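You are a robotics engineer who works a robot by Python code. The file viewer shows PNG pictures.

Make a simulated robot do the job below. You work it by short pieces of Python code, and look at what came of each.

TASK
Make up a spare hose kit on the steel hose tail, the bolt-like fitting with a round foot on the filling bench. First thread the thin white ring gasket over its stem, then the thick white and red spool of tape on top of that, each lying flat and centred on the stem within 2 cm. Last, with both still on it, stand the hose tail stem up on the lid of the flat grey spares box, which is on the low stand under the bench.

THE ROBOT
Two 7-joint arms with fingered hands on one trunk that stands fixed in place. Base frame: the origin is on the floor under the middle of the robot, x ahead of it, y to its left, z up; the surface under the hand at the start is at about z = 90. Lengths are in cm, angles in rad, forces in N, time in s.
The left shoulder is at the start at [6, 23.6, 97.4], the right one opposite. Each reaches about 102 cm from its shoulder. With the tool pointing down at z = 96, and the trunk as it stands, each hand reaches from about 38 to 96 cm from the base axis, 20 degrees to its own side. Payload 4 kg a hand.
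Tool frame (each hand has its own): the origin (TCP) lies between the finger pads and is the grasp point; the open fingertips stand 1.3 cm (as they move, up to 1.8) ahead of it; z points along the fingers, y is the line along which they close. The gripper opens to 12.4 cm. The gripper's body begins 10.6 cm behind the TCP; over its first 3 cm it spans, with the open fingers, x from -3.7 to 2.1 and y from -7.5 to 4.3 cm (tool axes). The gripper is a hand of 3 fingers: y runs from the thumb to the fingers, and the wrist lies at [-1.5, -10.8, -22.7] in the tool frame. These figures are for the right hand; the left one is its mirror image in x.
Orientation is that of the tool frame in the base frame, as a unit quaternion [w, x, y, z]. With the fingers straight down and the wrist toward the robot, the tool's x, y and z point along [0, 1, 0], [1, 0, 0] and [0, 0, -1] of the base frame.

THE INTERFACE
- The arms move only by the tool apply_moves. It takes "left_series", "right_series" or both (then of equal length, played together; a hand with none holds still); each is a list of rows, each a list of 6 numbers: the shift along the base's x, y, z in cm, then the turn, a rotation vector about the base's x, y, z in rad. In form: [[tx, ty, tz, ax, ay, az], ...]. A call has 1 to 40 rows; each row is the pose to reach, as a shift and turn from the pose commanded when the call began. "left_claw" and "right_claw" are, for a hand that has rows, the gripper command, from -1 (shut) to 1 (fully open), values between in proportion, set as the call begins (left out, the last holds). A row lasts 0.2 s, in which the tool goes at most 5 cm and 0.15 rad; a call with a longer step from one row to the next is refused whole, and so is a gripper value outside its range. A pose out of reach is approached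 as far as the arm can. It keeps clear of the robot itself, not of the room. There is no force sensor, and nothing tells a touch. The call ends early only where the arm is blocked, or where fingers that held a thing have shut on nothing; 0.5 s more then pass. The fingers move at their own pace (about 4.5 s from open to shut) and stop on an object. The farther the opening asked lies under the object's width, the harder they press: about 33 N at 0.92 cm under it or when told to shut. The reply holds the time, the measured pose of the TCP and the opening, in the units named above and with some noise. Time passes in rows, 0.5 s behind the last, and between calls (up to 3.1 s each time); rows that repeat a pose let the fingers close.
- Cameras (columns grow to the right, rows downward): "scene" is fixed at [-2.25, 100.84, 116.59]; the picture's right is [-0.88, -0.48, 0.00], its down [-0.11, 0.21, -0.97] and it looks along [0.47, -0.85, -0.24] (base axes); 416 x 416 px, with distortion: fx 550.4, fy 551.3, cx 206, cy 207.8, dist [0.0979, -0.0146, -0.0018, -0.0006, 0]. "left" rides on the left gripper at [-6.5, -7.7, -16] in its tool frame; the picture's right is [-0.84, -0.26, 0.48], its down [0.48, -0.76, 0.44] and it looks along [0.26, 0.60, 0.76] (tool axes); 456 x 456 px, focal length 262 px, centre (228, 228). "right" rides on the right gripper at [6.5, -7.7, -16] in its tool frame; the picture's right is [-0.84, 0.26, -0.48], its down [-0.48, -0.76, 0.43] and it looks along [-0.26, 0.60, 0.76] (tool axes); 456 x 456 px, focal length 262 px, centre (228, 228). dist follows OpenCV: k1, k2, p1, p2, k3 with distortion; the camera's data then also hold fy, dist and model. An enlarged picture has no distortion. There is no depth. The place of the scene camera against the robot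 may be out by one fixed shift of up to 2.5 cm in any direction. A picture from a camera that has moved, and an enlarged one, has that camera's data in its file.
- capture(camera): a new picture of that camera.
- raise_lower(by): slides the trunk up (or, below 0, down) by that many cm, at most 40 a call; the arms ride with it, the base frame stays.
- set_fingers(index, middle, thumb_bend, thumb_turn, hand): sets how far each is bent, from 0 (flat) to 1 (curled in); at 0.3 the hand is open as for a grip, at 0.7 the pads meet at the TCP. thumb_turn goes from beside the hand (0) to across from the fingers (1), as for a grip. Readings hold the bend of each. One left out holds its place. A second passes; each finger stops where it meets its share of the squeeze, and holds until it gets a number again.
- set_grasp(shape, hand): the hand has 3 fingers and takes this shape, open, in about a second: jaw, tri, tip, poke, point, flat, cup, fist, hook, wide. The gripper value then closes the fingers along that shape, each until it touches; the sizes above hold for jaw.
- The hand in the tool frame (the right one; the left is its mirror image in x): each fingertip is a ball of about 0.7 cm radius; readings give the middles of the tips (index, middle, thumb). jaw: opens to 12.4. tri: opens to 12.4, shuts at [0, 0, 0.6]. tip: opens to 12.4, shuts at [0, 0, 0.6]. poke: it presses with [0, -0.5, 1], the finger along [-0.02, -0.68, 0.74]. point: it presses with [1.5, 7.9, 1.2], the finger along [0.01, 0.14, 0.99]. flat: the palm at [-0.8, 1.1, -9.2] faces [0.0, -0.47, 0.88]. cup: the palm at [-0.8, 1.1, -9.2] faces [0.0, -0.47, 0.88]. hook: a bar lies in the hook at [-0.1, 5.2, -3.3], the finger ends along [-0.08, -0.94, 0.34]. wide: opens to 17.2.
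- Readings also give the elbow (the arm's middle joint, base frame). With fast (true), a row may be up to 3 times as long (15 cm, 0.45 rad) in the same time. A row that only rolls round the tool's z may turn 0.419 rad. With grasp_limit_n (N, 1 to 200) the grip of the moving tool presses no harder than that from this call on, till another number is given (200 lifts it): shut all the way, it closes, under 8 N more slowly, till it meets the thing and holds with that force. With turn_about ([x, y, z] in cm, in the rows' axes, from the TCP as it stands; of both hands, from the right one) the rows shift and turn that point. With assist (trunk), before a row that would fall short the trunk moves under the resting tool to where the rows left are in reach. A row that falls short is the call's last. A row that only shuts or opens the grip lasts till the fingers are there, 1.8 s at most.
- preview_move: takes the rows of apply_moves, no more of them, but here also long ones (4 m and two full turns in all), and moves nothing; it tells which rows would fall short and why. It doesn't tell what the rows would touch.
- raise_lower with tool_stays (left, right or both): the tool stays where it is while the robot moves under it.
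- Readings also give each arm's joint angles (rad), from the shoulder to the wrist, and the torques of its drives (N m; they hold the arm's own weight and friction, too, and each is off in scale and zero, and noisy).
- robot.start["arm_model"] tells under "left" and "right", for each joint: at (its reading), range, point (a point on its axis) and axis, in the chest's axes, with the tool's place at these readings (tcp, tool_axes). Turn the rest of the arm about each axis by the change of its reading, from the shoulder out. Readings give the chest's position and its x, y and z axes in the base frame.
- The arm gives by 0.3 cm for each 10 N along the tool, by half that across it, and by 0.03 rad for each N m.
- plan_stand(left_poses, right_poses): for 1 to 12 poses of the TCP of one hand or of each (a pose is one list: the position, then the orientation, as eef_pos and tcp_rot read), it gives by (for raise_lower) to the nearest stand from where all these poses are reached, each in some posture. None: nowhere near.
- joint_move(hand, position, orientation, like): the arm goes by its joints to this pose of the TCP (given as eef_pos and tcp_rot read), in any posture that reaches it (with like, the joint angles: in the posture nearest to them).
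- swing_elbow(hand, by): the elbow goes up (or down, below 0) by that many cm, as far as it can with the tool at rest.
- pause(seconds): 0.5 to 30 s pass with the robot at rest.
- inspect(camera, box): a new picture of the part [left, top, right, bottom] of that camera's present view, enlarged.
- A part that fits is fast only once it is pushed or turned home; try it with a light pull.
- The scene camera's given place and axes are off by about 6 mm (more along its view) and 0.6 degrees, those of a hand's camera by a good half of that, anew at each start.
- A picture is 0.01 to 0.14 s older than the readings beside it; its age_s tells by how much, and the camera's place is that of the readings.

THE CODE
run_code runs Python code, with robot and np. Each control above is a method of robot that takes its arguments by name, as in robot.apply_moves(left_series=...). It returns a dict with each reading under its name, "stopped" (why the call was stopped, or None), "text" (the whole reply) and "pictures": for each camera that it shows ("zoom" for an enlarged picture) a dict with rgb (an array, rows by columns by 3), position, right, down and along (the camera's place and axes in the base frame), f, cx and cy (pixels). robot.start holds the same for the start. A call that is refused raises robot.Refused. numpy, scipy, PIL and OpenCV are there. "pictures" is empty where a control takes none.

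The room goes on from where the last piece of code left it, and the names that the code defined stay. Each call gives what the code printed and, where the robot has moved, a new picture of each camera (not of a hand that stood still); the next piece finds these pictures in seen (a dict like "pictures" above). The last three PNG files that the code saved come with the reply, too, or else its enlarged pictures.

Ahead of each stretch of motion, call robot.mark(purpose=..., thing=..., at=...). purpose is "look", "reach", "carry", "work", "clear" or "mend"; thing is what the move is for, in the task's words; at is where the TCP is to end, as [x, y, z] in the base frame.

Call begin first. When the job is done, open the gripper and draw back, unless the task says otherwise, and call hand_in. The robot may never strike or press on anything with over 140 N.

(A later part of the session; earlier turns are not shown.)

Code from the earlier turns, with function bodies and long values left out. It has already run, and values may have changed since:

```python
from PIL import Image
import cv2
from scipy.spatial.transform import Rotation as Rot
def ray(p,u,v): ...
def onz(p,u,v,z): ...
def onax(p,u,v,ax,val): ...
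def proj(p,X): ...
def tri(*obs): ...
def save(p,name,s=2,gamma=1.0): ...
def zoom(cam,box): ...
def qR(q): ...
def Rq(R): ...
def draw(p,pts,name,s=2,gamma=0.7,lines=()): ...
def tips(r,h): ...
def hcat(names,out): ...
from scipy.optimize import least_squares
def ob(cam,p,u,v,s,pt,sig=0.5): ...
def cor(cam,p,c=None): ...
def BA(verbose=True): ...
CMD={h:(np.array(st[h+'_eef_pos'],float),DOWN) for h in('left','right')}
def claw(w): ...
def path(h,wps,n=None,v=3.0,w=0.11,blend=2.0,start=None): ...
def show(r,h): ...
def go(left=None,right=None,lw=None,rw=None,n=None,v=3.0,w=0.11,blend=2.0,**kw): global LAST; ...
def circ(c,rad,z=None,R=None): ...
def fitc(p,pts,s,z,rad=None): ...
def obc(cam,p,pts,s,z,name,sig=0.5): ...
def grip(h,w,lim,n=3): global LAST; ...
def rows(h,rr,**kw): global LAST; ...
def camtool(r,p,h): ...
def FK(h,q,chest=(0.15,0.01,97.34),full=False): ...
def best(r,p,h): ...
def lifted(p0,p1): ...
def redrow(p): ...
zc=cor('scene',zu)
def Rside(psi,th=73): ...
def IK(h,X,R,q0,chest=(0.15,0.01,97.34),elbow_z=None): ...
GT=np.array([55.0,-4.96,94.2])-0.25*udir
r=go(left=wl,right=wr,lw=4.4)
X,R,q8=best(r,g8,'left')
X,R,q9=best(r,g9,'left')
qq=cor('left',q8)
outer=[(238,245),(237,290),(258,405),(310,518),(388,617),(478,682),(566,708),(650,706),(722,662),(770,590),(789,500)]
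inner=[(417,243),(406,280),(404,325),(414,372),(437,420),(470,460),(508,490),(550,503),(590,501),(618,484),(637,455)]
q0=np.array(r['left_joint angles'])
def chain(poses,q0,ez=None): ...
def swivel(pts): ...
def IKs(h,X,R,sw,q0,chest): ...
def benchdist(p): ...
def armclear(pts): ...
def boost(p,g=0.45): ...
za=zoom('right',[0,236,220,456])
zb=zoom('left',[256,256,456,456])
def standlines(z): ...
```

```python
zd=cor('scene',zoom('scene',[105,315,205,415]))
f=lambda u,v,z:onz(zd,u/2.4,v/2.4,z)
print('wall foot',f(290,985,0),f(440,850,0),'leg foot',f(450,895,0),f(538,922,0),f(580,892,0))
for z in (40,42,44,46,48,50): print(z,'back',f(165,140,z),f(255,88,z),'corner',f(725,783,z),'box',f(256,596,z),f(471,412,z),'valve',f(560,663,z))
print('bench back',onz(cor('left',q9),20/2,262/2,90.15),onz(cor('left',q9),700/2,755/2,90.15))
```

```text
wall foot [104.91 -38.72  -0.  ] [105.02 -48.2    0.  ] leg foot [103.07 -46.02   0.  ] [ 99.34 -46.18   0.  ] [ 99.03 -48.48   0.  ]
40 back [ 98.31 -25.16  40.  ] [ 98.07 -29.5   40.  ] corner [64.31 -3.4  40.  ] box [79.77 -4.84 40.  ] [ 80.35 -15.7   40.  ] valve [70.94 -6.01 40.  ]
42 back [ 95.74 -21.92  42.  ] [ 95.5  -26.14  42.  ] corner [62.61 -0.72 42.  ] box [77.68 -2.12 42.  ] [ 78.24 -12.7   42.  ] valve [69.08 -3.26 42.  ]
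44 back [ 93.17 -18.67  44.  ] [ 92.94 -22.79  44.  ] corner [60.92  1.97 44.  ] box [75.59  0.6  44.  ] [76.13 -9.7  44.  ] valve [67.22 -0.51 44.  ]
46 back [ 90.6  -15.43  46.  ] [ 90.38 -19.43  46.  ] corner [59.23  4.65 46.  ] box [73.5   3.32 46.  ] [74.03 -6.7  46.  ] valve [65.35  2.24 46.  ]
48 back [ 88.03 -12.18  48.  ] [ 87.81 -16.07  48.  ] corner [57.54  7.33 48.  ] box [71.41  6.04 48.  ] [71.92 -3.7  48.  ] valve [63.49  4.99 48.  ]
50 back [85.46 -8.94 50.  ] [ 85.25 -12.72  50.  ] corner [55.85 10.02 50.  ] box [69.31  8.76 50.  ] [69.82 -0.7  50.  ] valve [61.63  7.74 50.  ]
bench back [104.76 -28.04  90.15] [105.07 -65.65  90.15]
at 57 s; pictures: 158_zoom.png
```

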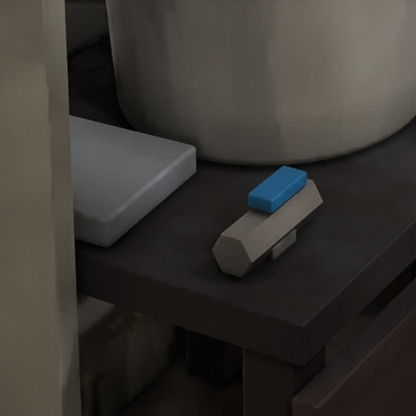

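```python
print([f(256,596,35),f(471,412,35),f(560,663,35),f(725,783,35)],onz(zc,505/2.4,670/2.4,35))
for X,psi in [((52,-5,99),-90),((37,-5,96),-100),((37,-5,84),-105),((42,-5,74),-105),((48,-5,62),-105),((58,-6,53),-100),((70,-9,49),-92),((80,-12,46),-85),((89.5,-16.5,41.3),-80),((89.5,-16.5,41.3),-70),((92,-17,41.3),-75)]:
    print(X,psi);q=np.array([0.1,0.5,0.34,2.34,2.2,0.74,-1.99]);cz=64.4
    for sw in (0,20,40):
        q,e=IKs('left',np.array(X,float),Rside(psi),sw,q,(0.05,0,cz));pts=FK('left',q,(0.05,0,cz),True)[2]
        print('  ',sw,q,round(e,2),'elb',pts[3].round(0),'wr',pts[5].round(0),'clear',np.round(armclear(pts),1))
print(robot.plan_stand(left_poses=[[89.5,-16.5,41.3]+Rq(Rside(-78))])['text'])
```

```text
[array([ 85.  , -11.64,  35.  ]), array([ 85.61, -23.2 ,  35.  ]), array([ 75.6 , -12.89,  35.  ]), array([ 68.54, -10.11,  35.  ])] [ 86.35 -35.25  35.  ]
(52, -5, 99) -90
   0 [-1.96  0.35 -1.76  1.81  1.34  0.72 -0.08] 0.0 elb [  4.  24. 104.] wr [ 41.  17. 104.] clear [15.1 41.8]
   20 [-2.19  0.09 -1.76  1.81  0.96  0.46  0.13] 0.0 elb [  7.  33. 103.] wr [ 41.  17. 104.] clear [15.1 40.1]
   40 [-2.08 -0.18 -1.42  1.81  0.15  0.31  0.78] 0.0 elb [ 12.  41. 100.] wr [ 41.  17. 104.] clear [15.1 35.7]
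(37, -5, 96) -100
   0 [ 0.54 -0.48  0.81  2.12  1.38  0.87 -0.16] 0.0 elb [ -6.  26. 102.] wr [ 30.  19. 101.] clear [20.  45.6]
   20 [-0.1  -0.3   0.4   2.12  1.11  0.57 -0.01] 0.0 elb [ -3.  36. 101.] wr [ 30.  19. 101.] clear [20.  44.8]
   40 [-1.13 -0.3  -0.4   2.12  0.5   0.34  0.49] 0.0 elb [ 4. 45. 98.] wr [ 30.  19. 101.] clear [20.  42.4]
(37, -5, 84) -105
   0 [ 0.79 -0.41  1.    2.36  1.63  0.96 -0.63] 0.0 elb [ -2.  25. 104.] wr [32. 19. 89.] clear [14.7 44.3]
   20 [-0.04 -0.2   0.36  2.36  1.52  0.63 -0.64] 0.0 elb [  2.  36. 102.] wr [32. 19. 89.] clear [14.7 43.2]
   40 [-1.4  -0.29 -0.82  2.36  1.3   0.3  -0.52] 0.0 elb [ 7. 45. 98.] wr [32. 19. 89.] clear [14.7 40. ]
(42, -5, 74) -105
   0 [-1.57  0.35 -1.43  2.41  1.83  1.03 -1.03] 0.0 elb [ 10.  23. 104.] wr [37. 19. 79.] clear [11.6 38.4]
   20 [-0.55  0.08 -0.27  2.41  1.79  0.71 -1.13] 0.0 elb [ 12.  35. 102.] wr [37. 19. 79.] clear [11.6 36.2]
   40 [ 0.98  0.31  1.39  2.41  1.82  0.38 -1.28] 0.0 elb [16. 44. 97.] wr [37. 19. 79.] clear [11.6 31.4]
(48, -5, 62) -105
   0 [-0.75  0.55 -0.7   2.33  1.96  1.15 -1.36] 0.0 elb [ 25.  21. 100.] wr [43. 19. 67.] clear [10.7 24.1]
   20 [-0.13  0.44  0.    2.33  1.92  0.84 -1.5 ] 0.0 elb [26. 33. 98.] wr [43. 19. 67.] clear [10.5 22. ]
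   40 [ 0.48  0.56  0.71  2.33  1.95  0.53 -1.68] 0.0 elb [28. 43. 92.] wr [43. 19. 67.] clear [10.9 19.1]
(58, -6, 53) -100
   0 [-0.48  0.83 -0.48  2.07  2.09  1.14 -1.44] 0.0 elb [35. 20. 92.] wr [51. 18. 58.] clear [ 5.4 12.2]
   20 [-0.08  0.76 -0.01  2.07  2.02  0.87 -1.61] 0.0 elb [36. 30. 90.] wr [51. 18. 58.] clear [ 5. 11.]
   40 [ 0.32  0.83  0.47  2.07  2.    0.59 -1.8 ] 0.0 elb [36. 40. 85.] wr [51. 18. 58.] clear [ 6.3 10.6]
(70, -9, 49) -92
   0 [-0.41  1.03 -0.4   1.73  2.23  1.   -1.36] 0.0 elb [39. 17. 85.] wr [60. 13. 54.] clear [3.  7.5]
   20 [-0.11  0.98 -0.01  1.73  2.14  0.78 -1.56] 0.0 elb [41. 26. 84.] wr [60. 13. 54.] clear [2.4 6.4]
   40 [ 0.18  1.03  0.39  1.73  2.11  0.54 -1.8 ] 0.0 elb [42. 34. 79.] wr [60. 13. 54.] clear [6.2 8.5]
(80, -12, 46) -85
   0 [-0.38  1.22 -0.36  1.37  2.32  0.83 -1.28] 0.0 elb [42. 15. 78.] wr [67.  9. 51.] clear [5.8 8.5]
   20 [-0.15  1.18 -0.01  1.37  2.22  0.65 -1.5 ] 0.0 elb [44. 22. 77.] wr [67.  9. 51.] clear [7.1 9. ]
   40 [ 0.08  1.22  0.35  1.37  2.17  0.47 -1.75] 0.0 elb [45. 29. 73.] wr [67.  9. 51.] clear [11.1 12.3]
(89.5, -16.5, 41.3) -80
   0 [-0.31  1.55 -0.34  0.77  2.25  0.57 -1.06] 0.0 elb [44. 12. 66.] wr [75.  3. 46.] clear [17.4 20.1]
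   20 [-0.19  1.52 -0.01  0.77  2.06  0.46 -1.21] 0.0 elb [45. 16. 65.] wr [75.  3. 46.] clear [18.3 20.6]
   40 [-0.06  1.54  0.32  0.77  1.86  0.33 -1.34] 0.0 elb [46. 19. 63.] wr [75.  3. 46.] clear [20.6 22.4]
(89.5, -16.5, 41.3) -70
   0 [-0.38  1.49 -0.33  0.94  2.72  0.54 -1.43] 0.0 elb [43. 10. 69.] wr [72.  1. 46.] clear [14.7 17.2]
   20 [-0.23  1.47 -0.    0.94  2.68  0.47 -1.74] 0.0 elb [45. 15. 68.] wr [72.  1. 46.] clear [15.7 17.8]
   40 [-0.08  1.49  0.33  0.94  2.69  0.39 -2.09] 0.0 elb [46. 19. 65.] wr [72.  1. 46.] clear [18.6 20.1]
(92, -17, 41.3) -75
   0 [-0.31  1.61 -0.33  0.64  2.32  0.45 -1.06] 0.0 elb [44. 12. 63.] wr [76.  2. 46.] clear [19.6 22.5]
   20 [-0.21  1.59 -0.    0.64  2.15  0.36 -1.24] 0.0 elb [45. 14. 63.] wr [76.  2. 46.] clear [20.3 22.9]
   40 [-0.1   1.61  0.33  0.64  1.98  0.27 -1.41] 0.0 elb [45. 17. 61.] wr [76.  2. 46.] clear [22.3 24.3]
by: None
at 57 s; pictures: scene
```

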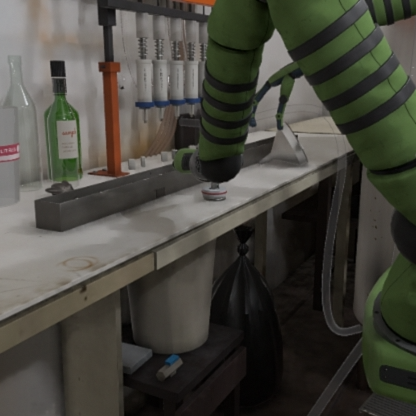

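```python
for X in [(89.5,-16.5,41.3),(88.3,-15,41.3),(80,-12,42),(70,-5,42),(60,0,45)]:
    print(X,[(psi,robot.plan_stand(left_poses=[list(X)+Rq(Rside(psi))])['text']) for psi in (-85,-78,-72,-65,-55)])
for X,psi in [((48,-3,58),-105),((47,-3,46),-105),((49,-3,39),-103),((55,-3,38),-98),((62,-3,38),-93),((69,-3,39),-88),((76,-4,41),-82),((82,-6,43),-78),((89,-16,43),-73)]:
    print(X,psi);q=np.array([0.1,0.5,0.34,2.34,2.2,0.74,-1.99]);cz=64.0
    for sw in (0,20,40):
        q,e=IKs('left',np.array(X,float),Rside(psi),sw,q,(0.05,0,cz));pts=FK('left',q,(0.05,0,cz),True)[2]
        print('  ',sw,q,round(e,2),'elb',pts[3].round(0),'wr',pts[5].round(0),'clear',np.round(armclear(pts),1))
```

```text
(89.5, -16.5, 41.3) [(-85, 'by: None'), (-78, 'by: None'), (-72, 'by: -30.0'), (-65, 'by: -30.0'), (-55, 'by: -30.0')]
(88.3, -15, 41.3) [(-85, 'by: None'), (-78, 'by: -30.0'), (-72, 'by: -30.0'), (-65, 'by: -30.0'), (-55, 'by: -30.0')]
(80, -12, 42) [(-85, 'by: -30.0'), (-78, 'by: -30.0'), (-72, 'by: -30.0'), (-65, 'by: -30.0'), (-55, 'by: -30.0')]
(70, -5, 42) [(-85, 'by: -20.0'), (-78, 'by: -20.0'), (-72, 'by: -20.0'), (-65, 'by: -10.0'), (-55, 'by: -10.0')]
(60, 0, 45) [(-85, 'by: -10.0'), (-78, 'by: 0.0'), (-72, 'by: 0.0'), (-65, 'by: 0.0'), (-55, 'by: 0.0')]
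(48, -3, 58) -105
   0 [-0.61  0.61 -0.64  2.33  1.95  1.2  -1.45] 0.0 elb [28. 22. 97.] wr [43. 21. 63.] clear [10.4 20.2]
   20 [-0.06  0.51 -0.    2.33  1.9   0.89 -1.58] 0.0 elb [29. 34. 95.] wr [43. 21. 63.] clear [10.4 18.9]
   40 [ 0.51  0.61  0.64  2.33  1.9   0.58 -1.74] 0.0 elb [29. 44. 89.] wr [43. 21. 63.] clear [11.3 17.7]
(47, -3, 46) -105
   0 [-0.37  0.9  -0.45  2.3   2.04  1.33 -1.73] 0.0 elb [38. 21. 88.] wr [42. 21. 51.] clear [5.4 9.4]
   20 [ 0.03  0.82 -0.03  2.3   1.97  1.03 -1.88] 0.0 elb [38. 33. 86.] wr [42. 21. 51.] clear [5.4 9.3]
   40 [ 0.43  0.88  0.4   2.3   1.95  0.73 -2.04] 0.0 elb [36. 43. 81.] wr [42. 21. 51.] clear [ 8.8 11.5]
(49, -3, 39) -103
   0 [-0.27  1.08 -0.4   2.18  2.09  1.36 -1.81] 0.0 elb [42. 21. 82.] wr [43. 21. 44.] clear [5.6 6.6]
   20 [ 0.07  1.01 -0.05  2.18  2.    1.08 -1.96] 0.0 elb [42. 32. 80.] wr [43. 21. 44.] clear [7.3 7.9]
   40 [ 0.41  1.05  0.31  2.18  1.95  0.79 -2.11] 0.0 elb [40. 42. 75.] wr [43. 21. 44.] clear [12.7 12.9]
(55, -3, 38) -98
   0 [-0.26  1.12 -0.39  2.05  2.17  1.32 -1.73] 0.0 elb [42. 21. 80.] wr [47. 20. 43.] clear [6.4 7.1]
   20 [ 0.06  1.05 -0.04  2.05  2.07  1.05 -1.9 ] 0.0 elb [42. 31. 79.] wr [47. 20. 43.] clear [8.1 8.4]
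   40 [ 0.39  1.09  0.31  2.05  2.01  0.78 -2.07] 0.0 elb [41. 41. 74.] wr [47. 20. 43.] clear [13.2 13.4]
(62, -3, 38) -93
   0 [-0.26  1.14 -0.39  1.9   2.23  1.24 -1.62] 0.0 elb [43. 20. 79.] wr [52. 20. 43.] clear [6.8 7.6]
   20 [ 0.04  1.08 -0.04  1.9   2.12  1.   -1.81] 0.0 elb [43. 30. 78.] wr [52. 20. 43.] clear [8.4 8.9]
   40 [ 0.35  1.12  0.32  1.9   2.06  0.74 -2.  ] 0.0 elb [42. 39. 73.] wr [52. 20. 43.] clear [13.3 13.6]
(69, -3, 39) -88
   0 [-0.26  1.16 -0.38  1.75  2.29  1.13 -1.53] 0.0 elb [43. 20. 79.] wr [57. 19. 44.] clear [6.9 8. ]
   20 [ 0.02  1.11 -0.03  1.75  2.18  0.91 -1.72] 0.0 elb [43. 29. 77.] wr [57. 19. 44.] clear [8.5 9.2]
   40 [ 0.3   1.15  0.33  1.75  2.11  0.68 -1.93] 0.0 elb [42. 38. 73.] wr [57. 19. 44.] clear [13.1 13.6]
(76, -4, 41) -82
   0 [-0.28  1.18 -0.38  1.59  2.38  0.99 -1.44] 0.0 elb [43. 19. 78.] wr [62. 16. 46.] clear [6.8 8.4]
   20 [-0.03  1.14 -0.02  1.59  2.28  0.81 -1.67] 0.0 elb [44. 27. 77.] wr [62. 16. 46.] clear [8.3 9.4]
   40 [ 0.23  1.18  0.34  1.59  2.24  0.61 -1.92] 0.0 elb [43. 35. 73.] wr [62. 16. 46.] clear [12.7 13.4]
(82, -6, 43) -78
   0 [-0.3   1.23 -0.37  1.4   2.43  0.85 -1.37] 0.0 elb [43. 17. 77.] wr [67. 13. 48.] clear [7.4 9.4]
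   20 [-0.08  1.19 -0.01  1.4   2.34  0.69 -1.61] 0.0 elb [44. 25. 76.] wr [67. 13. 48.] clear [ 8.8 10.3]
   40 [ 0.15  1.22  0.34  1.4   2.31  0.52 -1.89] 0.0 elb [44. 31. 72.] wr [67. 13. 48.] clear [12.9 13.9]
(89, -16, 43) -73
   0 [-0.38  1.44 -0.34  0.98  2.58  0.56 -1.34] 0.0 elb [43. 11. 70.] wr [72.  2. 48.] clear [13.3 15.8]
   20 [-0.22  1.41 -0.    0.98  2.53  0.46 -1.63] 0.0 elb [45. 16. 69.] wr [72.  2. 48.] clear [14.3 16.4]
   40 [-0.06  1.44  0.33  0.98  2.55  0.37 -1.97] 0.0 elb [46. 21. 67.] wr [72.  2. 48.] clear [17.3 18.8]
at 57 s; pictures: scene
```

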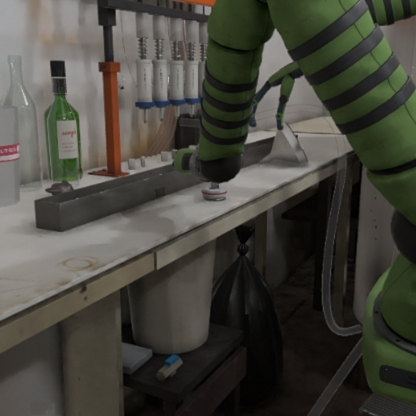

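```python
CMD['left']=(np.array([54.62,-2.96,97.5]),CMD['left'][1])
c=CMD['left'][0];GT=c+[0.33,-1.77,-3.3]
robot.mark(purpose='reach',thing='steel hose tail',at=list(GT))
r=go(left=[c+[0.33,-1.5,-1.6],GT],n=6,blend=0.6)
g8=zoom('left',[185,225,305,345]);X,R,q8=best(r,g8,'left');print(X)
draw(cor('left',q8),R.apply(r['left_fingertips'])+X,'a.png',gamma=1,lines=[circ([55.06,-4.92,92.43],2.7),circ([54.97,-4.98,94.93],.88)])
```

```text
t 58.4 stopped None
left pos [55.07 -4.75 94.21] err [ 0.12 -0.02  0.01] roterr deg [ 0.16 -0.08  0.2 ] w 4.56
 tips tool [[-0.86, 2.92, 0.56], [0.89, 2.92, 0.52], [0.07, -2.95, 0.74]] 
 tips base [[58.05, -5.27, 94.87], [58.0, -4.72, 93.21], [52.19, -5.7, 93.92]]
 q [0.113, 0.504, 0.358, 2.349, 2.588, 0.733, -2.005] tau [-6.74, -17.02, 4.52, -4.62, -0.2, 1.19, -0.01] elbow [28.44, 35.66, 128.16] chest [0.06, -0.03, 97.45]
[55.07 -4.78 94.15]
at 58 s; pictures: scene, right, left, a.png
```

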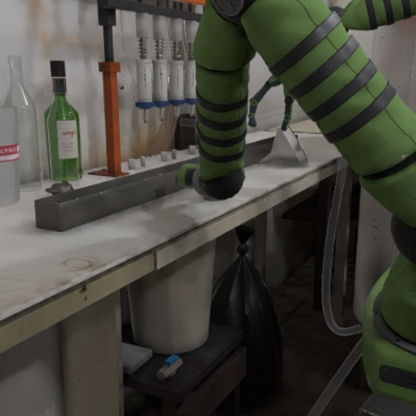

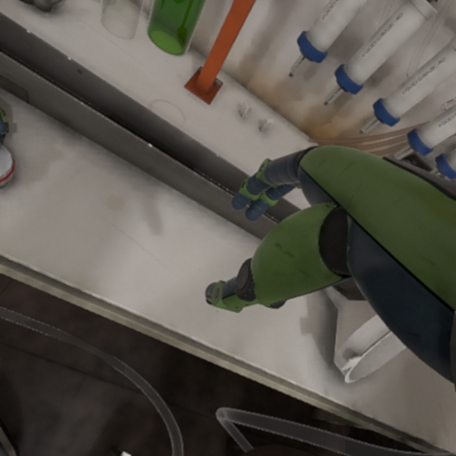

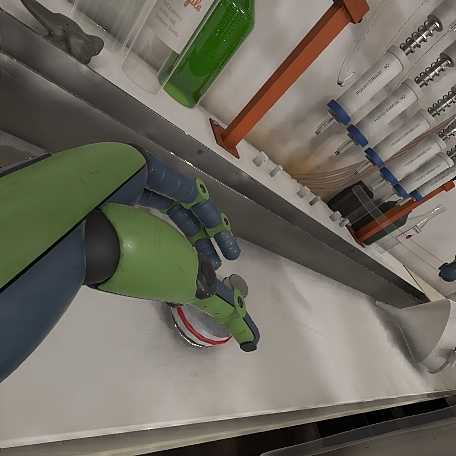

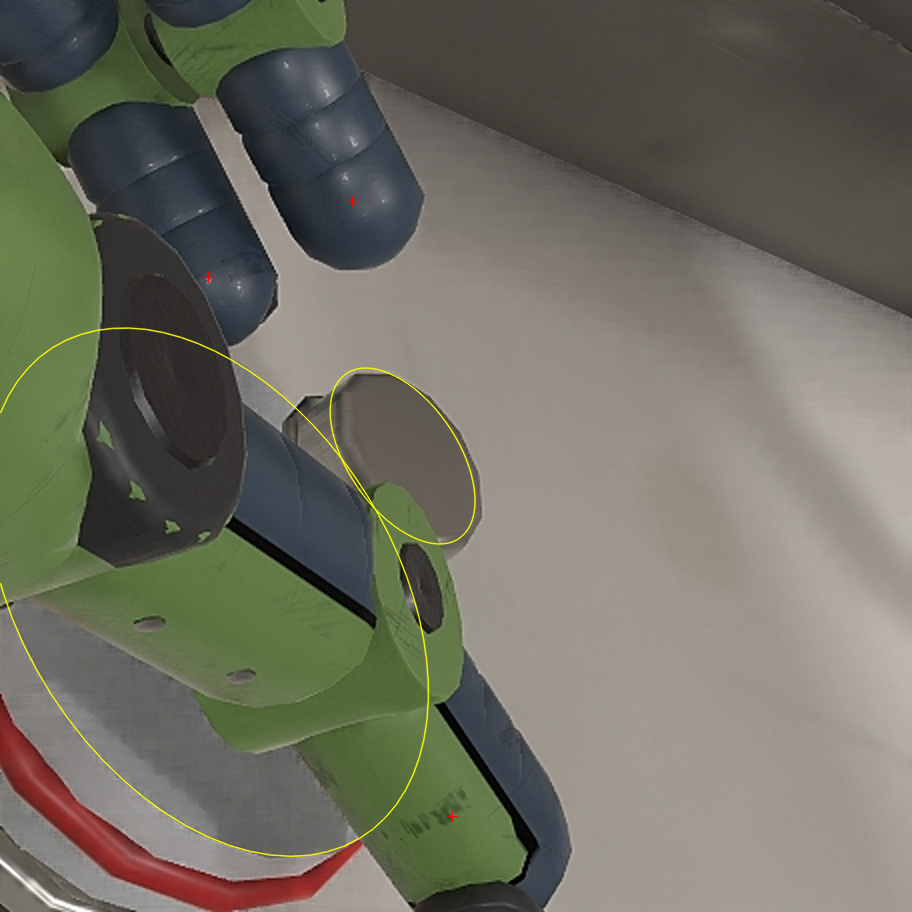

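```python
z9=zoom('right',[0,100,90,190]);_,_,q9=best(r,z9,'right')
draw(cor('right',q9),R.apply(r['left_fingertips'])+X,'a.png',gamma=0.7,lines=[circ([55.15,-4.95,92.53],2.7)])
print(r['right_bend'],r['right_fingertips'])
```

```text
[0.25, 0.25, 0.38, 1.0] [[0.84, 7.91, 0.15], [-0.94, 8.0, 0.51], [-0.01, -0.38, 0.9]]
at 58 s; pictures: a.png
```

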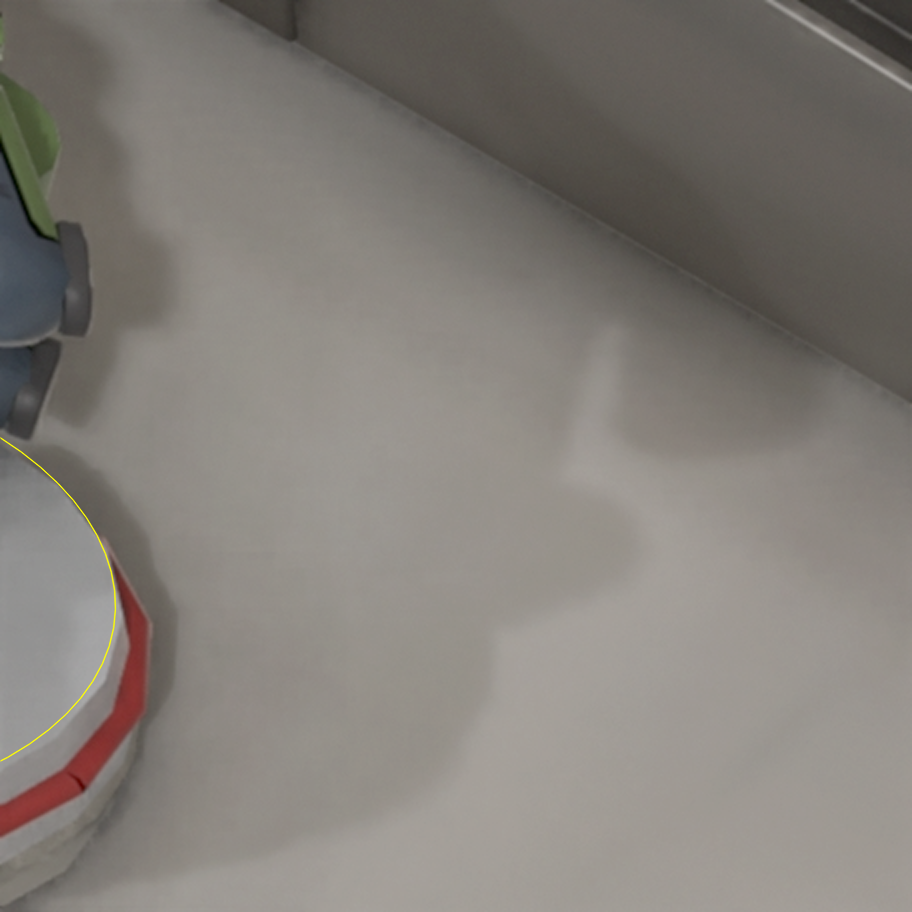

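```python
r=rows('left',[[-0.15,-0.01,-0.01],[-0.3,-0.03,-0.03]]+[[-0.3,-0.03,-0.03]]*2,left_claw=-1,grasp_limit_n=14,right_series=[[0]*6]*4,right_claw=1);print(r['left_bend'])
g8=zoom('left',[185,225,305,345]);X,R,q8=best(r,g8,'left');print(X)
draw(cor('left',q8),R.apply(r['left_fingertips'])+X,'a.png',gamma=1,lines=[circ([55.06,-4.92,92.43],2.7),circ([54.97,-4.98,94.93],.88)])
```

```text
t 59.8 stopped None
left pos [54.81 -4.62 94.24] err [0.16 0.14 0.07] roterr deg [ 0.11 -0.03  0.27] w 1.83
 tips tool [[-1.01, 1.16, 0.58], [0.85, 1.61, 0.58], [-0.02, -1.97, 0.78]] 
 tips base [[56.04, -5.36, 95.04], [56.44, -4.78, 93.26], [52.92, -5.55, 94.03]]
 q [0.11, 0.499, 0.356, 2.356, 2.595, 0.737, -2.007] tau [-6.22, -16.81, 4.87, -4.72, -0.17, 1.13, 0.03] elbow [28.14, 35.85, 128.4] chest [0.06, -0.03, 97.45]
[0.66, 0.64, 0.62, 1.0]
[54.84 -4.73 94.17]
at 60 s; pictures: scene, right, left, a.png
```

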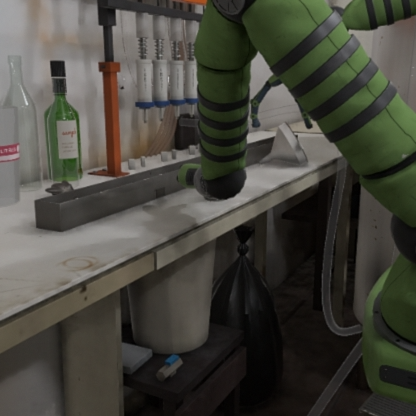

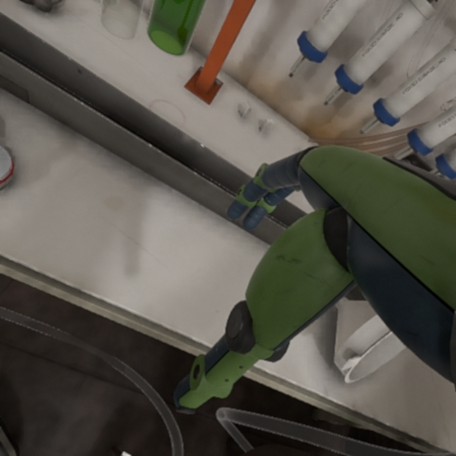

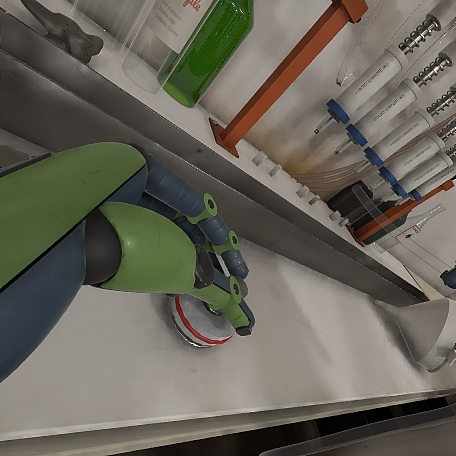

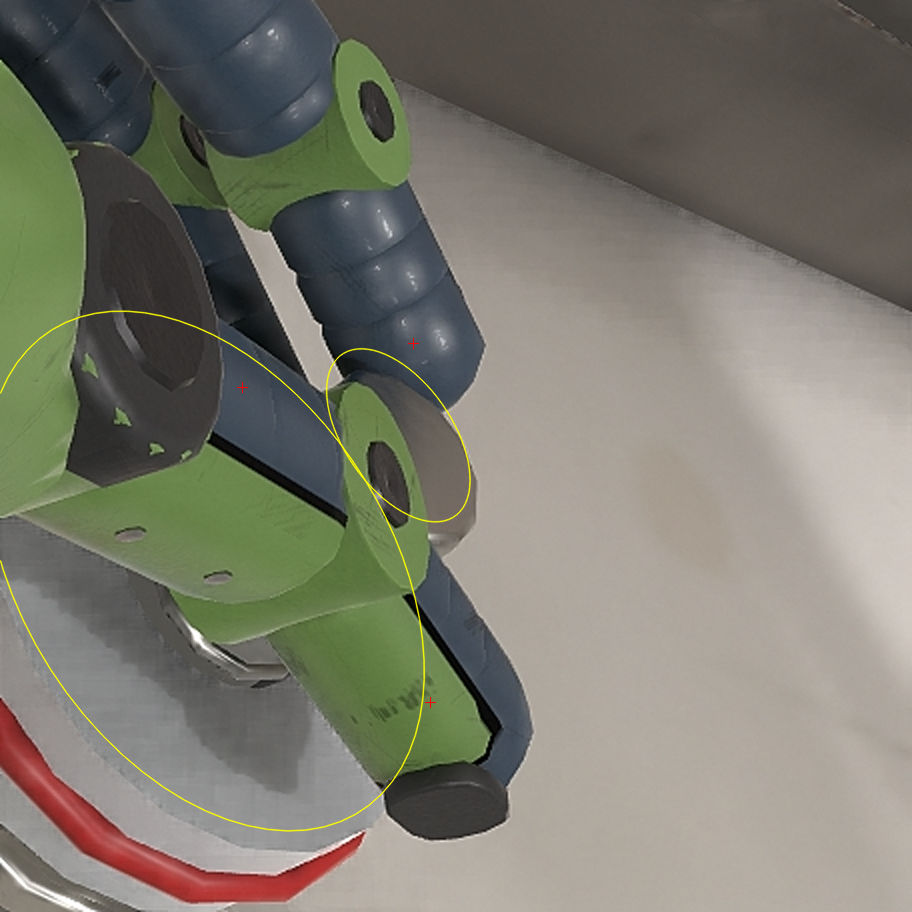

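```python
robot.mark(purpose='carry',thing='steel hose tail with gasket and spool',at=[89.5,-16.5,41.3])
gA=zoom('left',[160,235,280,355]);rA=r
r=rows('left',[[0,0,0.1],[0,0,0.5],[0,0,1.2],[0,0,1.8]]);print(r['left_bend'])
gB=zoom('left',[160,235,280,355]);rB=r
save(gA,'a.png');save(gB,'b.png');hcat(['a.png','b.png'],'c.png')
import os
os.remove('a.png');os.remove('b.png')
save(zoom('right',[0,120,70,190]),'d.png',1.5,0.7)
save(zoom('scene',[185,170,245,230]),'e.png',1.5,0.7)
```

```text
t 61.0 stopped None
left pos [54.91 -4.72 96.08] err [0.26 0.04 0.11] roterr deg [ 0.11 -0.03  0.27] w 1.76
 tips tool [[-0.78, 1.23, 0.5], [0.86, 1.38, 0.49], [0.16, -1.68, 0.76]] 
 tips base [[56.2, -5.31, 96.68], [56.3, -4.81, 95.11], [53.3, -5.55, 95.7]]
 q [0.106, 0.456, 0.37, 2.351, 2.588, 0.696, -1.969] tau [-5.7, -16.71, 5.17, -5.6, -0.19, 1.35, 0.08] elbow [26.61, 36.05, 129.27] chest [0.06, -0.03, 97.44]
[0.66, 0.66, 0.62, 1.0]
at 63 s; pictures: scene, left, c.png, d.png, e.png
```

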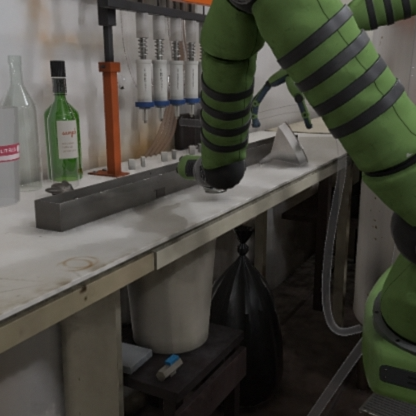

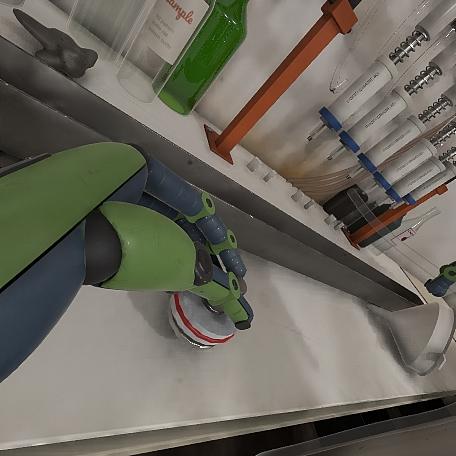

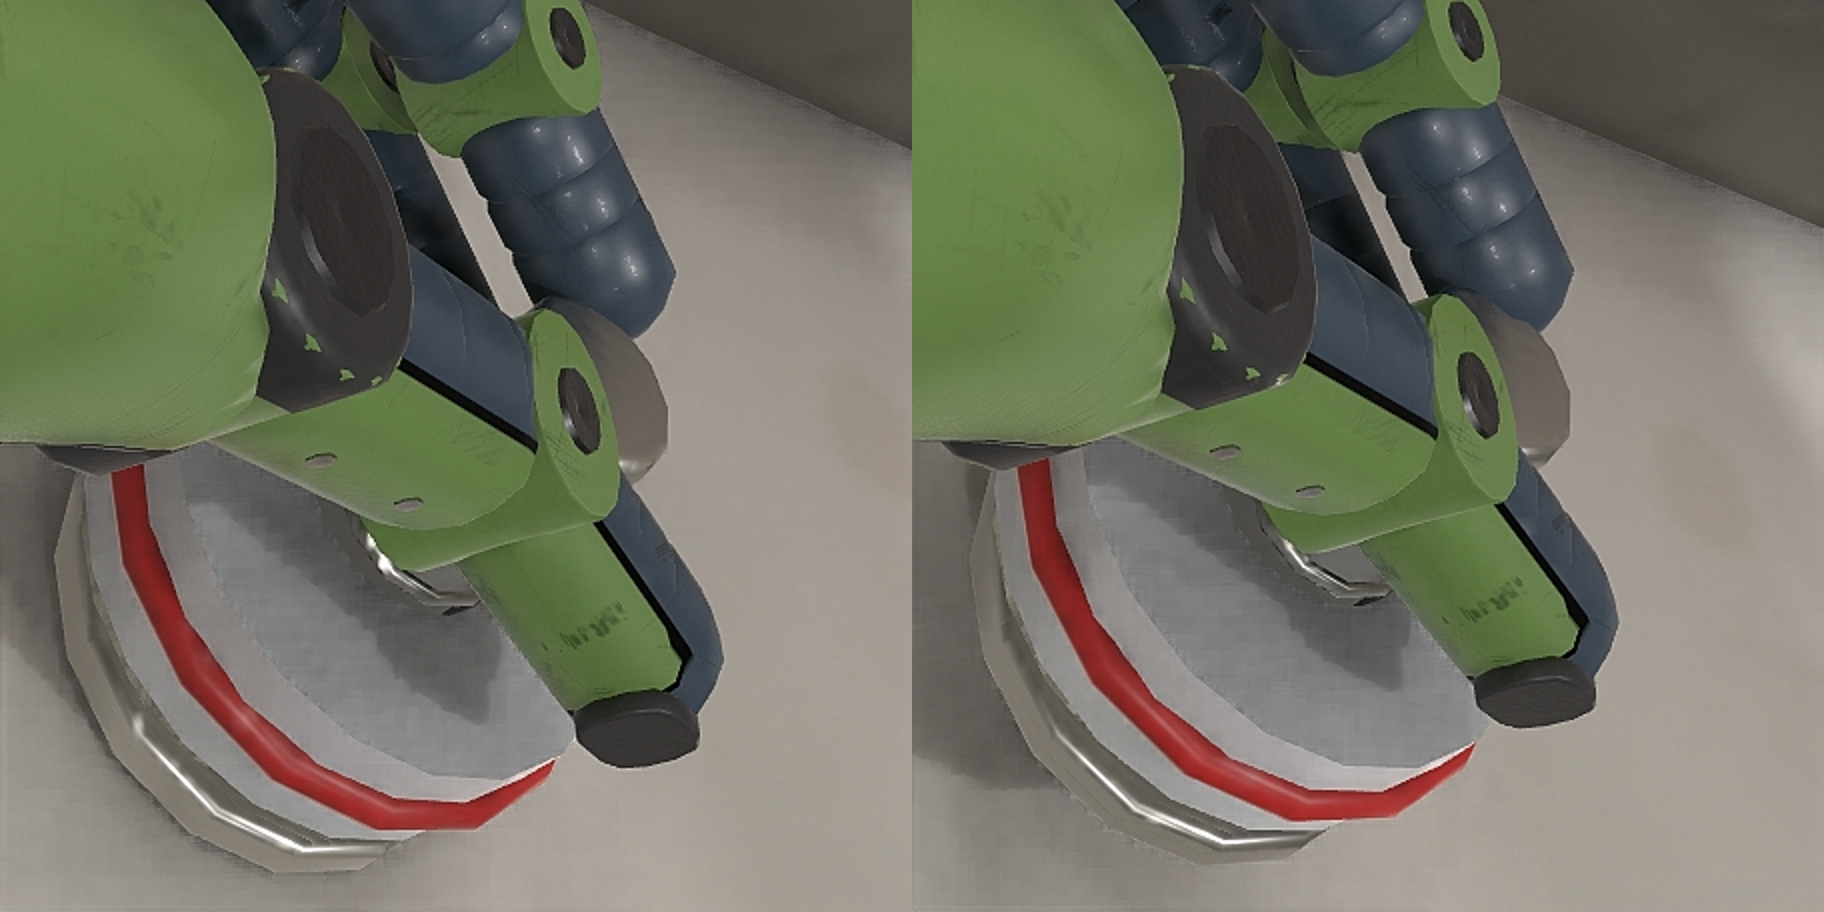

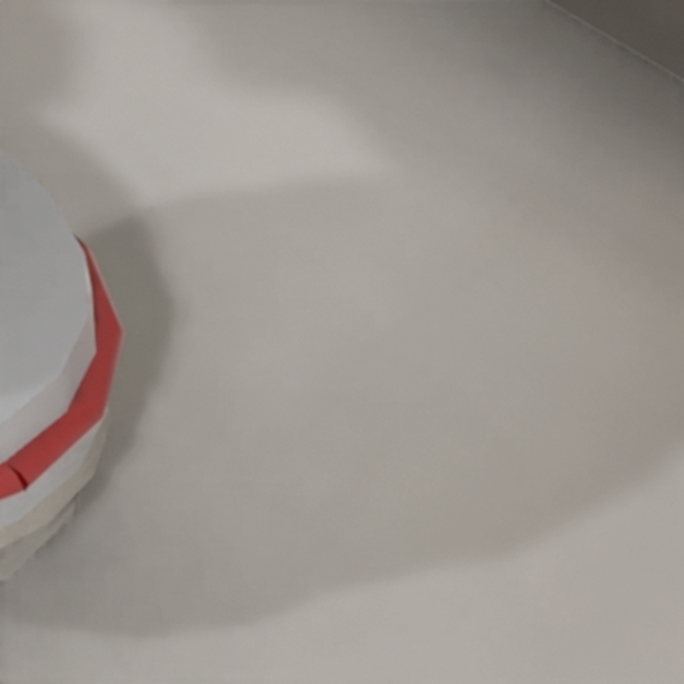

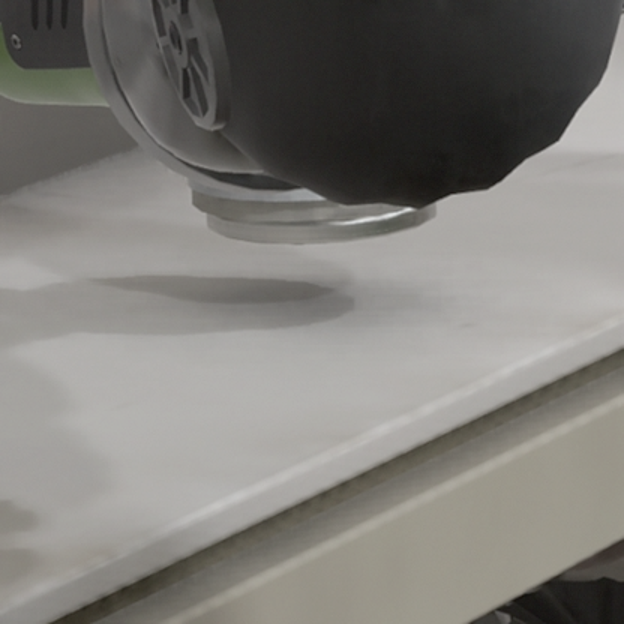

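```python
def stackpos():
    p=zoom('left',[160,235,280,355]);return np.array(redrow(p)),p
ref=np.array(redrow(gB));now,p=stackpos();print(ref,now)
if np.abs(now-ref)[:2].max()<4:
    r=go(left=[([53.5,-5,98.5],Rside(-92))],n=6)
    r=robot.raise_lower(by=-33.3,tool_stays='both');LAST=r;show(r,'left');show(r,'right');print(r['trunk travel left (down, up)'],r['chest axes'])
    now,p=stackpos();print(now)
save(p,'a.png',1.5)
```

```text
[ 134.77  345.28 5082.  ] [ 136.79  343.1  5423.  ]
t 66.4 stopped None
left pos [53.55 -4.98 98.62] err [0.05 0.02 0.12] roterr deg [ 0.32  0.15 -0.24] w 1.65
 tips tool [[-0.78, 1.23, 0.5], [0.86, 1.38, 0.49], [0.0, -1.65, 0.8]] 
 tips base [[54.75, -5.74, 99.21], [54.92, -5.25, 97.65], [51.87, -5.68, 98.39]]
 q [0.195, 0.415, 0.457, 2.299, 2.3, 0.59, -1.744] tau [-5.76, -16.44, 5.38, -6.03, 0.05, 1.36, 0.07] elbow [25.28, 37.07, 129.57] chest [0.06, -0.02, 97.44]
t 72.0 stopped None
left pos [53.61 -4.96 98.57] err [0.11 0.04 0.07] roterr deg [ 0.32  0.15 -0.24] w 1.54
 tips tool [[-0.83, 1.32, 0.48], [0.96, 1.52, 0.5], [-0.03, -1.65, 0.83]] 
 tips base [[54.9, -5.72, 99.22], [55.12, -5.21, 97.5], [51.93, -5.7, 98.36]]
 q [0.192, 0.042, 0.691, 1.758, 0.752, 0.44, 0.248] tau [-4.32, -11.52, 3.7, -9.07, 0.71, -0.56, 0.01] elbow [10.87, 36.06, 101.92] chest [0.15, -0.09, 64.16]
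t 72.0 stopped None
right pos [ 49.   -28.87 105.08] err [0.   0.13 0.08] roterr deg [ 0.   -0.16  0.  ] w 11.79
 tips tool [[0.79, 6.87, 0.51], [-0.85, 6.81, 0.52], [0.07, -6.94, 0.17]] 
 tips base [[55.87, -28.08, 104.59], [55.81, -29.72, 104.58], [42.06, -28.8, 104.89]]
 q [-0.23, 0.049, 0.239, 0.979, -0.552, 1.599, 0.18] tau [-1.97, -8.32, 3.89, -5.58, -0.17, -0.86, 0.14] elbow [11.33, -35.04, 102.07] chest [0.15, -0.09, 64.16]
[-0.4, 58.6] [[1.0, 0.0, -0.0012], [0.0, 1.0, 0.0002], [0.0012, -0.0002, 1.0]]
[ 137.42  342.28 5509.  ]
at 72 s; pictures: scene, left, a.png
```

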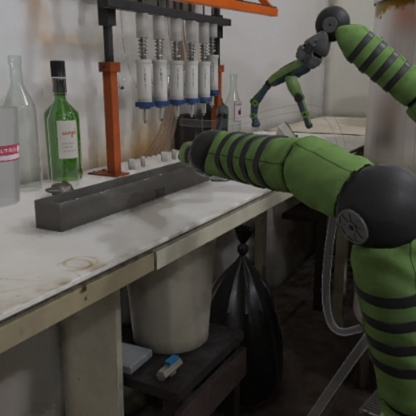

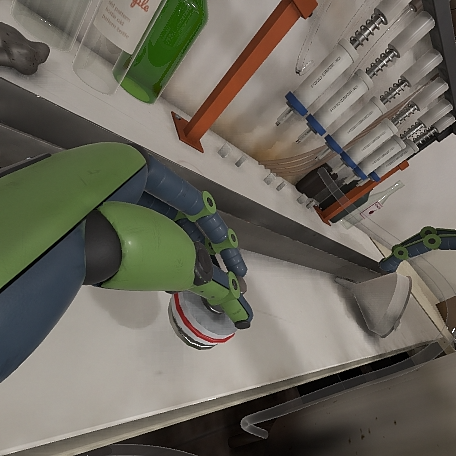

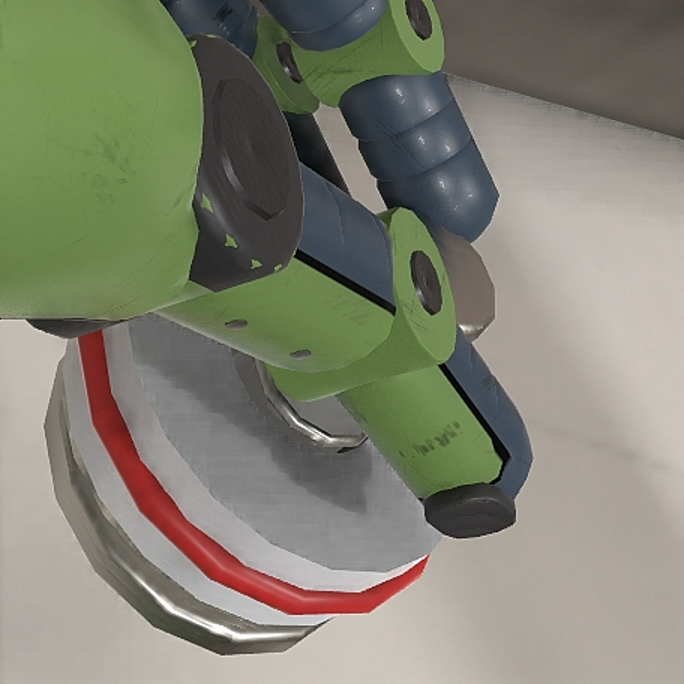

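```python
HS=[((2.4,0,0.9),3.4),((0,3.2,-1.2),1.7),((0,4.2,-4),1.9),((0,2.8,-9.3),2.9),((0.5,-1,-13),3.3),((1.5,-6.5,-17),4.2),((1.5,-10.8,-22.7),4.7),((-6.5,-7.7,-16),3.5)]
def spheres(q,ch):
    X,R,pts=FK('left',q,ch,True);S=[(X+R.apply(c),rad) for c,rad in HS]
    a=pts[4]-pts[5]
    S+=[(pts[5]+a*t,4.5) for t in np.linspace(0.15,1,7)]
    S+=[(pts[4]+(pts[3]-pts[4])*t,5.3) for t in (0.25,0.5,0.75)]+[(pts[3],5.8)]
    S+=[(pts[3]+(pts[1]-pts[3])*t,6.0) for t in (0.15,0.3,0.45)]
    return np.array([s[0] for s in S]),np.array([s[1] for s in S])
def overlay(r,name):
    p=cor('scene',zoom('scene',[0,0,416,416]));a=cv2.resize(boost(p,0.65),None,fx=2.4,fy=2.4,interpolation=cv2.INTER_CUBIC)
    for c,rad in zip(*spheres(np.array(r['left_joint angles']),r['chest position'])):
        u=proj(p,c)*2.4;cv2.circle(a,(int(u[0]),int(u[1])),int(2.4*p['f']*rad/((c-p['position'])@p['along'])),(255,255,0),1,cv2.LINE_AA)
    Image.fromarray(a).save(name)
overlay(r,'a.png')
def legdist(p,x0=48.5,y0=35.5): return np.hypot(np.maximum(np.maximum(x0-p[...,0],p[...,0]-x0-11),0),np.maximum(np.maximum(y0-p[...,1],p[...,1]-y0-4),0))
def simulate(wps,q3=None,sw=None,**k):
    L,_=path('left',wps,**k);q=np.array(LAST['left_joint angles']);ch=LAST['chest position']
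    for x in L:
        X=CMD['left'][0]+x[:3];R=Rot.from_rotvec(x[3:])*CMD['left'][1]
        q,e=IK('left',X,R,q,ch) if sw is None else IKs('left',X,R,sw,q,ch)
        C,rad=spheres(q,ch);b=benchdist(C)-rad;l=legdist(C)-rad;pts=FK('left',q,ch,True)[2]
        print(X.round(0),q,'sw',round(swivel(pts)),'elb',pts[3].round(0),'bench',round(b.min(),1),b.argmin(),'leg',round(l.min(),1))
w1=[([37.5,-5,97],Rside(-98)),([37.5,-5,83],Rside(-103)),([42.5,-6,72],Rside(-102)),([45,-8,66],Rside(-100))]
simulate(w1,v=2.8,blend=3.5)
print(robot.preview_move(left_series=path('left',w1,v=2.8,blend=3.5)[0].tolist())['text'])
```

```text
[53. -5. 98.] [0.2  0.02 0.69 1.78 0.8  0.44 0.2 ] sw 27 elb [ 10.  36. 102.] bench 2.3 0 leg 13.7
[52. -5. 98.] [0.2  0.   0.69 1.81 0.84 0.45 0.18] sw 26 elb [  9.  35. 102.] bench 2.2 0 leg 14.1
[51. -5. 98.] [ 0.2  -0.04  0.68  1.84  0.89  0.46  0.14] sw 25 elb [  8.  35. 102.] bench 2.1 0 leg 14.6
[49. -5. 98.] [ 0.19 -0.08  0.66  1.88  0.95  0.48  0.1 ] sw 23 elb [  6.  35. 102.] bench 1.9 0 leg 15.2
[46. -5. 98.] [ 0.18 -0.14  0.64  1.93  1.01  0.51  0.06] sw 21 elb [  4.  35. 103.] bench 1.7 0 leg 16.0
[44. -5. 98.] [ 0.16 -0.2   0.61  1.98  1.07  0.54  0.03] sw 19 elb [  2.  34. 102.] bench 2.4 0 leg 17.2
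[41. -5. 97.] [ 0.13 -0.26  0.59  2.04  1.11  0.57  0.  ] sw 17 elb [ -1.  34. 102.] bench 3.7 0 leg 18.4
[39. -5. 96.] [ 0.11 -0.3   0.56  2.09  1.16  0.59 -0.04] sw 16 elb [ -2.  34. 102.] bench 5.0 0 leg 19.3
[38. -5. 95.] [ 0.09 -0.32  0.53  2.14  1.21  0.6  -0.11] sw 16 elb [ -3.  34. 102.] bench 5.0 2 leg 19.8
[38. -5. 92.] [ 0.06 -0.31  0.51  2.2   1.29  0.59 -0.21] sw 16 elb [ -3.  35. 102.] bench 3.8 2 leg 19.8
[38. -5. 90.] [ 0.05 -0.29  0.48  2.26  1.37  0.59 -0.34] sw 17 elb [ -2.  35. 102.] bench 2.7 3 leg 19.6
[38. -5. 87.] [ 0.05 -0.26  0.46  2.31  1.46  0.6  -0.47] sw 18 elb [ -1.  35. 102.] bench 2.0 3 leg 19.2
[38. -5. 85.] [ 0.05 -0.23  0.45  2.36  1.54  0.6  -0.61] sw 18 elb [  1.  35. 102.] bench 1.7 3 leg 18.8
[38. -5. 82.] [ 0.06 -0.18  0.45  2.39  1.63  0.61 -0.75] sw 19 elb [  3.  35. 102.] bench 1.2 3 leg 18.4
[39. -5. 80.] [ 0.07 -0.11  0.44  2.42  1.72  0.61 -0.89] sw 20 elb [  5.  36. 102.] bench 1.6 3 leg 17.9
[40. -6. 77.] [ 0.08 -0.04  0.44  2.43  1.81  0.61 -1.04] sw 21 elb [  8.  36. 102.] bench 3.1 3 leg 17.5
[41. -6. 75.] [ 0.08  0.03  0.43  2.44  1.9   0.61 -1.18] sw 22 elb [ 11.  36. 102.] bench 5.2 4 leg 17.1
[42. -6. 72.] [ 0.08  0.11  0.42  2.45  2.    0.62 -1.32] sw 23 elb [ 14.  36. 101.] bench 6.3 7 leg 16.9
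[43. -7. 70.] [ 0.06  0.18  0.4   2.45  2.08  0.63 -1.45] sw 24 elb [ 17.  36. 101.] bench 6.3 7 leg 16.4
[44. -7. 69.] [ 0.05  0.24  0.38  2.45  2.15  0.65 -1.54] sw 25 elb [ 19.  36. 100.] bench 6.6 7 leg 16.0
[44. -8. 67.] [ 0.04  0.28  0.37  2.44  2.19  0.66 -1.61] sw 26 elb [21. 35. 99.] bench 7.1 7 leg 15.5
[45. -8. 66.] [ 0.03  0.31  0.36  2.44  2.22  0.67 -1.65] sw 26 elb [22. 35. 99.] bench 7.5 7 leg 15.1
[45. -8. 66.] [ 0.03  0.33  0.35  2.44  2.24  0.68 -1.67] sw 26 elb [22. 35. 99.] bench 7.8 7 leg 14.9
every row is in reach
left fingertips at the last pose, as now bent (base frame): [[46.3, -9.0, 66.8], [46.5, -8.5, 65.0], [43.4, -8.6, 65.8]]
at 75 s; pictures: scene, a.png
```

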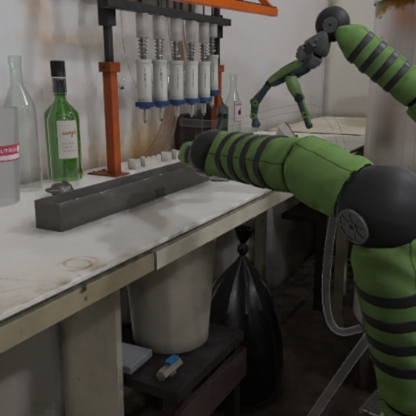

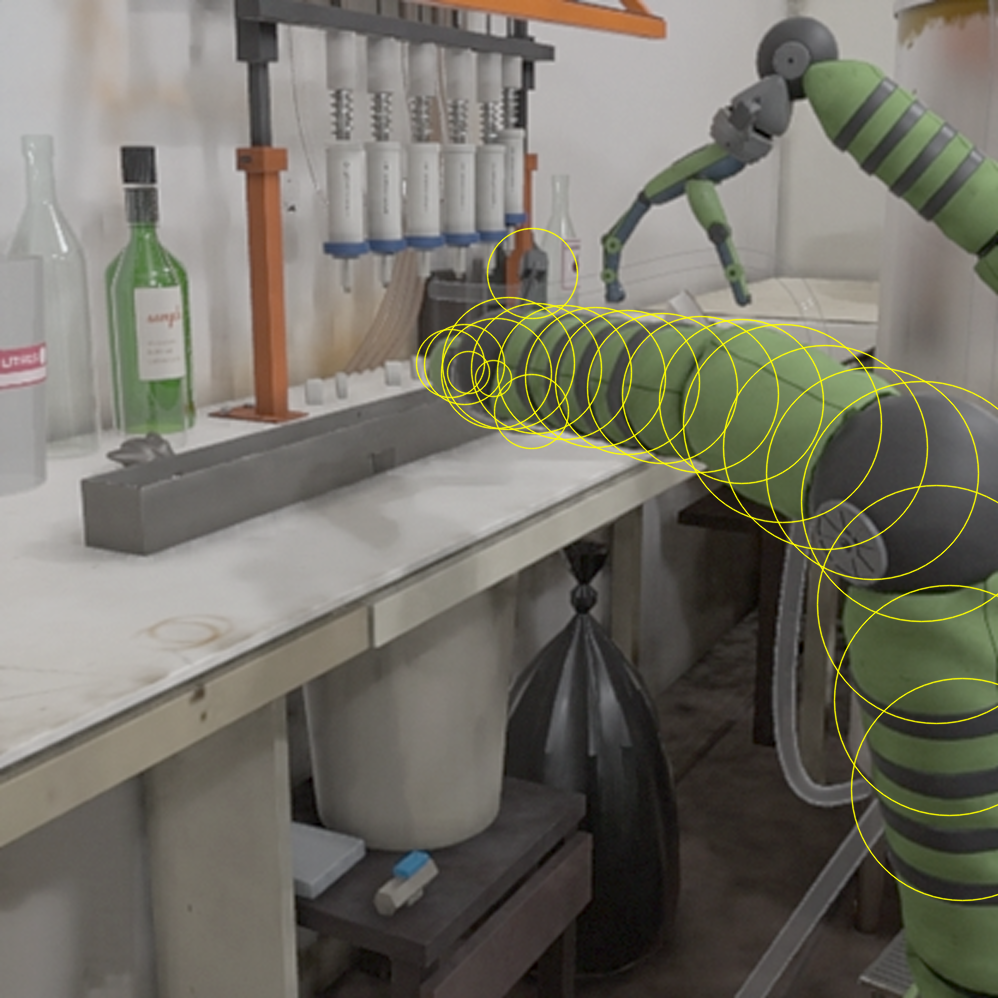

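```python
w1=[([36,-6,98],Rside(-97)),([36,-7,82],Rside(-101)),([42.5,-8,71],Rside(-100)),([47,-10,63],Rside(-96))]
L=path('left',w1,v=2.8,blend=3.5)[0]
pv=robot.preview_move(left_series=L.tolist())['text'];print(pv)
if 'every row' in pv:
    r=go(left=w1,v=2.8,blend=3.5);r10=r
    print(stackpos()[0])
    L10=zoom('left',[0,0,456,456]);save(L10,'a.png',2,0.6);overlay(r,'b.png')
```

```text
every row is in reach
left fingertips at the last pose, as now bent (base frame): [[48.4, -11.0, 63.8], [48.5, -10.4, 62.0], [45.5, -10.7, 62.8]]
t 83.0 stopped None
left pos [47.07 -9.95 63.07] err [0.07 0.05 0.07] roterr deg [ 0.01  0.38 -0.03] w 1.54
 tips tool [[-0.83, 1.32, 0.48], [0.96, 1.52, 0.5], [-0.03, -1.65, 0.83]] 
 tips base [[48.31, -10.79, 63.72], [48.55, -10.31, 62.0], [45.34, -10.57, 62.87]]
 q [-0.03, 0.438, 0.335, 2.423, 2.471, 0.716, -1.876] tau [-6.3, -15.01, 4.25, -5.37, 0.02, 1.54, 0.04] elbow [26.09, 33.49, 97.03] chest [0.17, -0.1, 64.13]
[ 137.48  341.87 5704.  ]
at 83 s; pictures: scene, left, a.png, b.png
```

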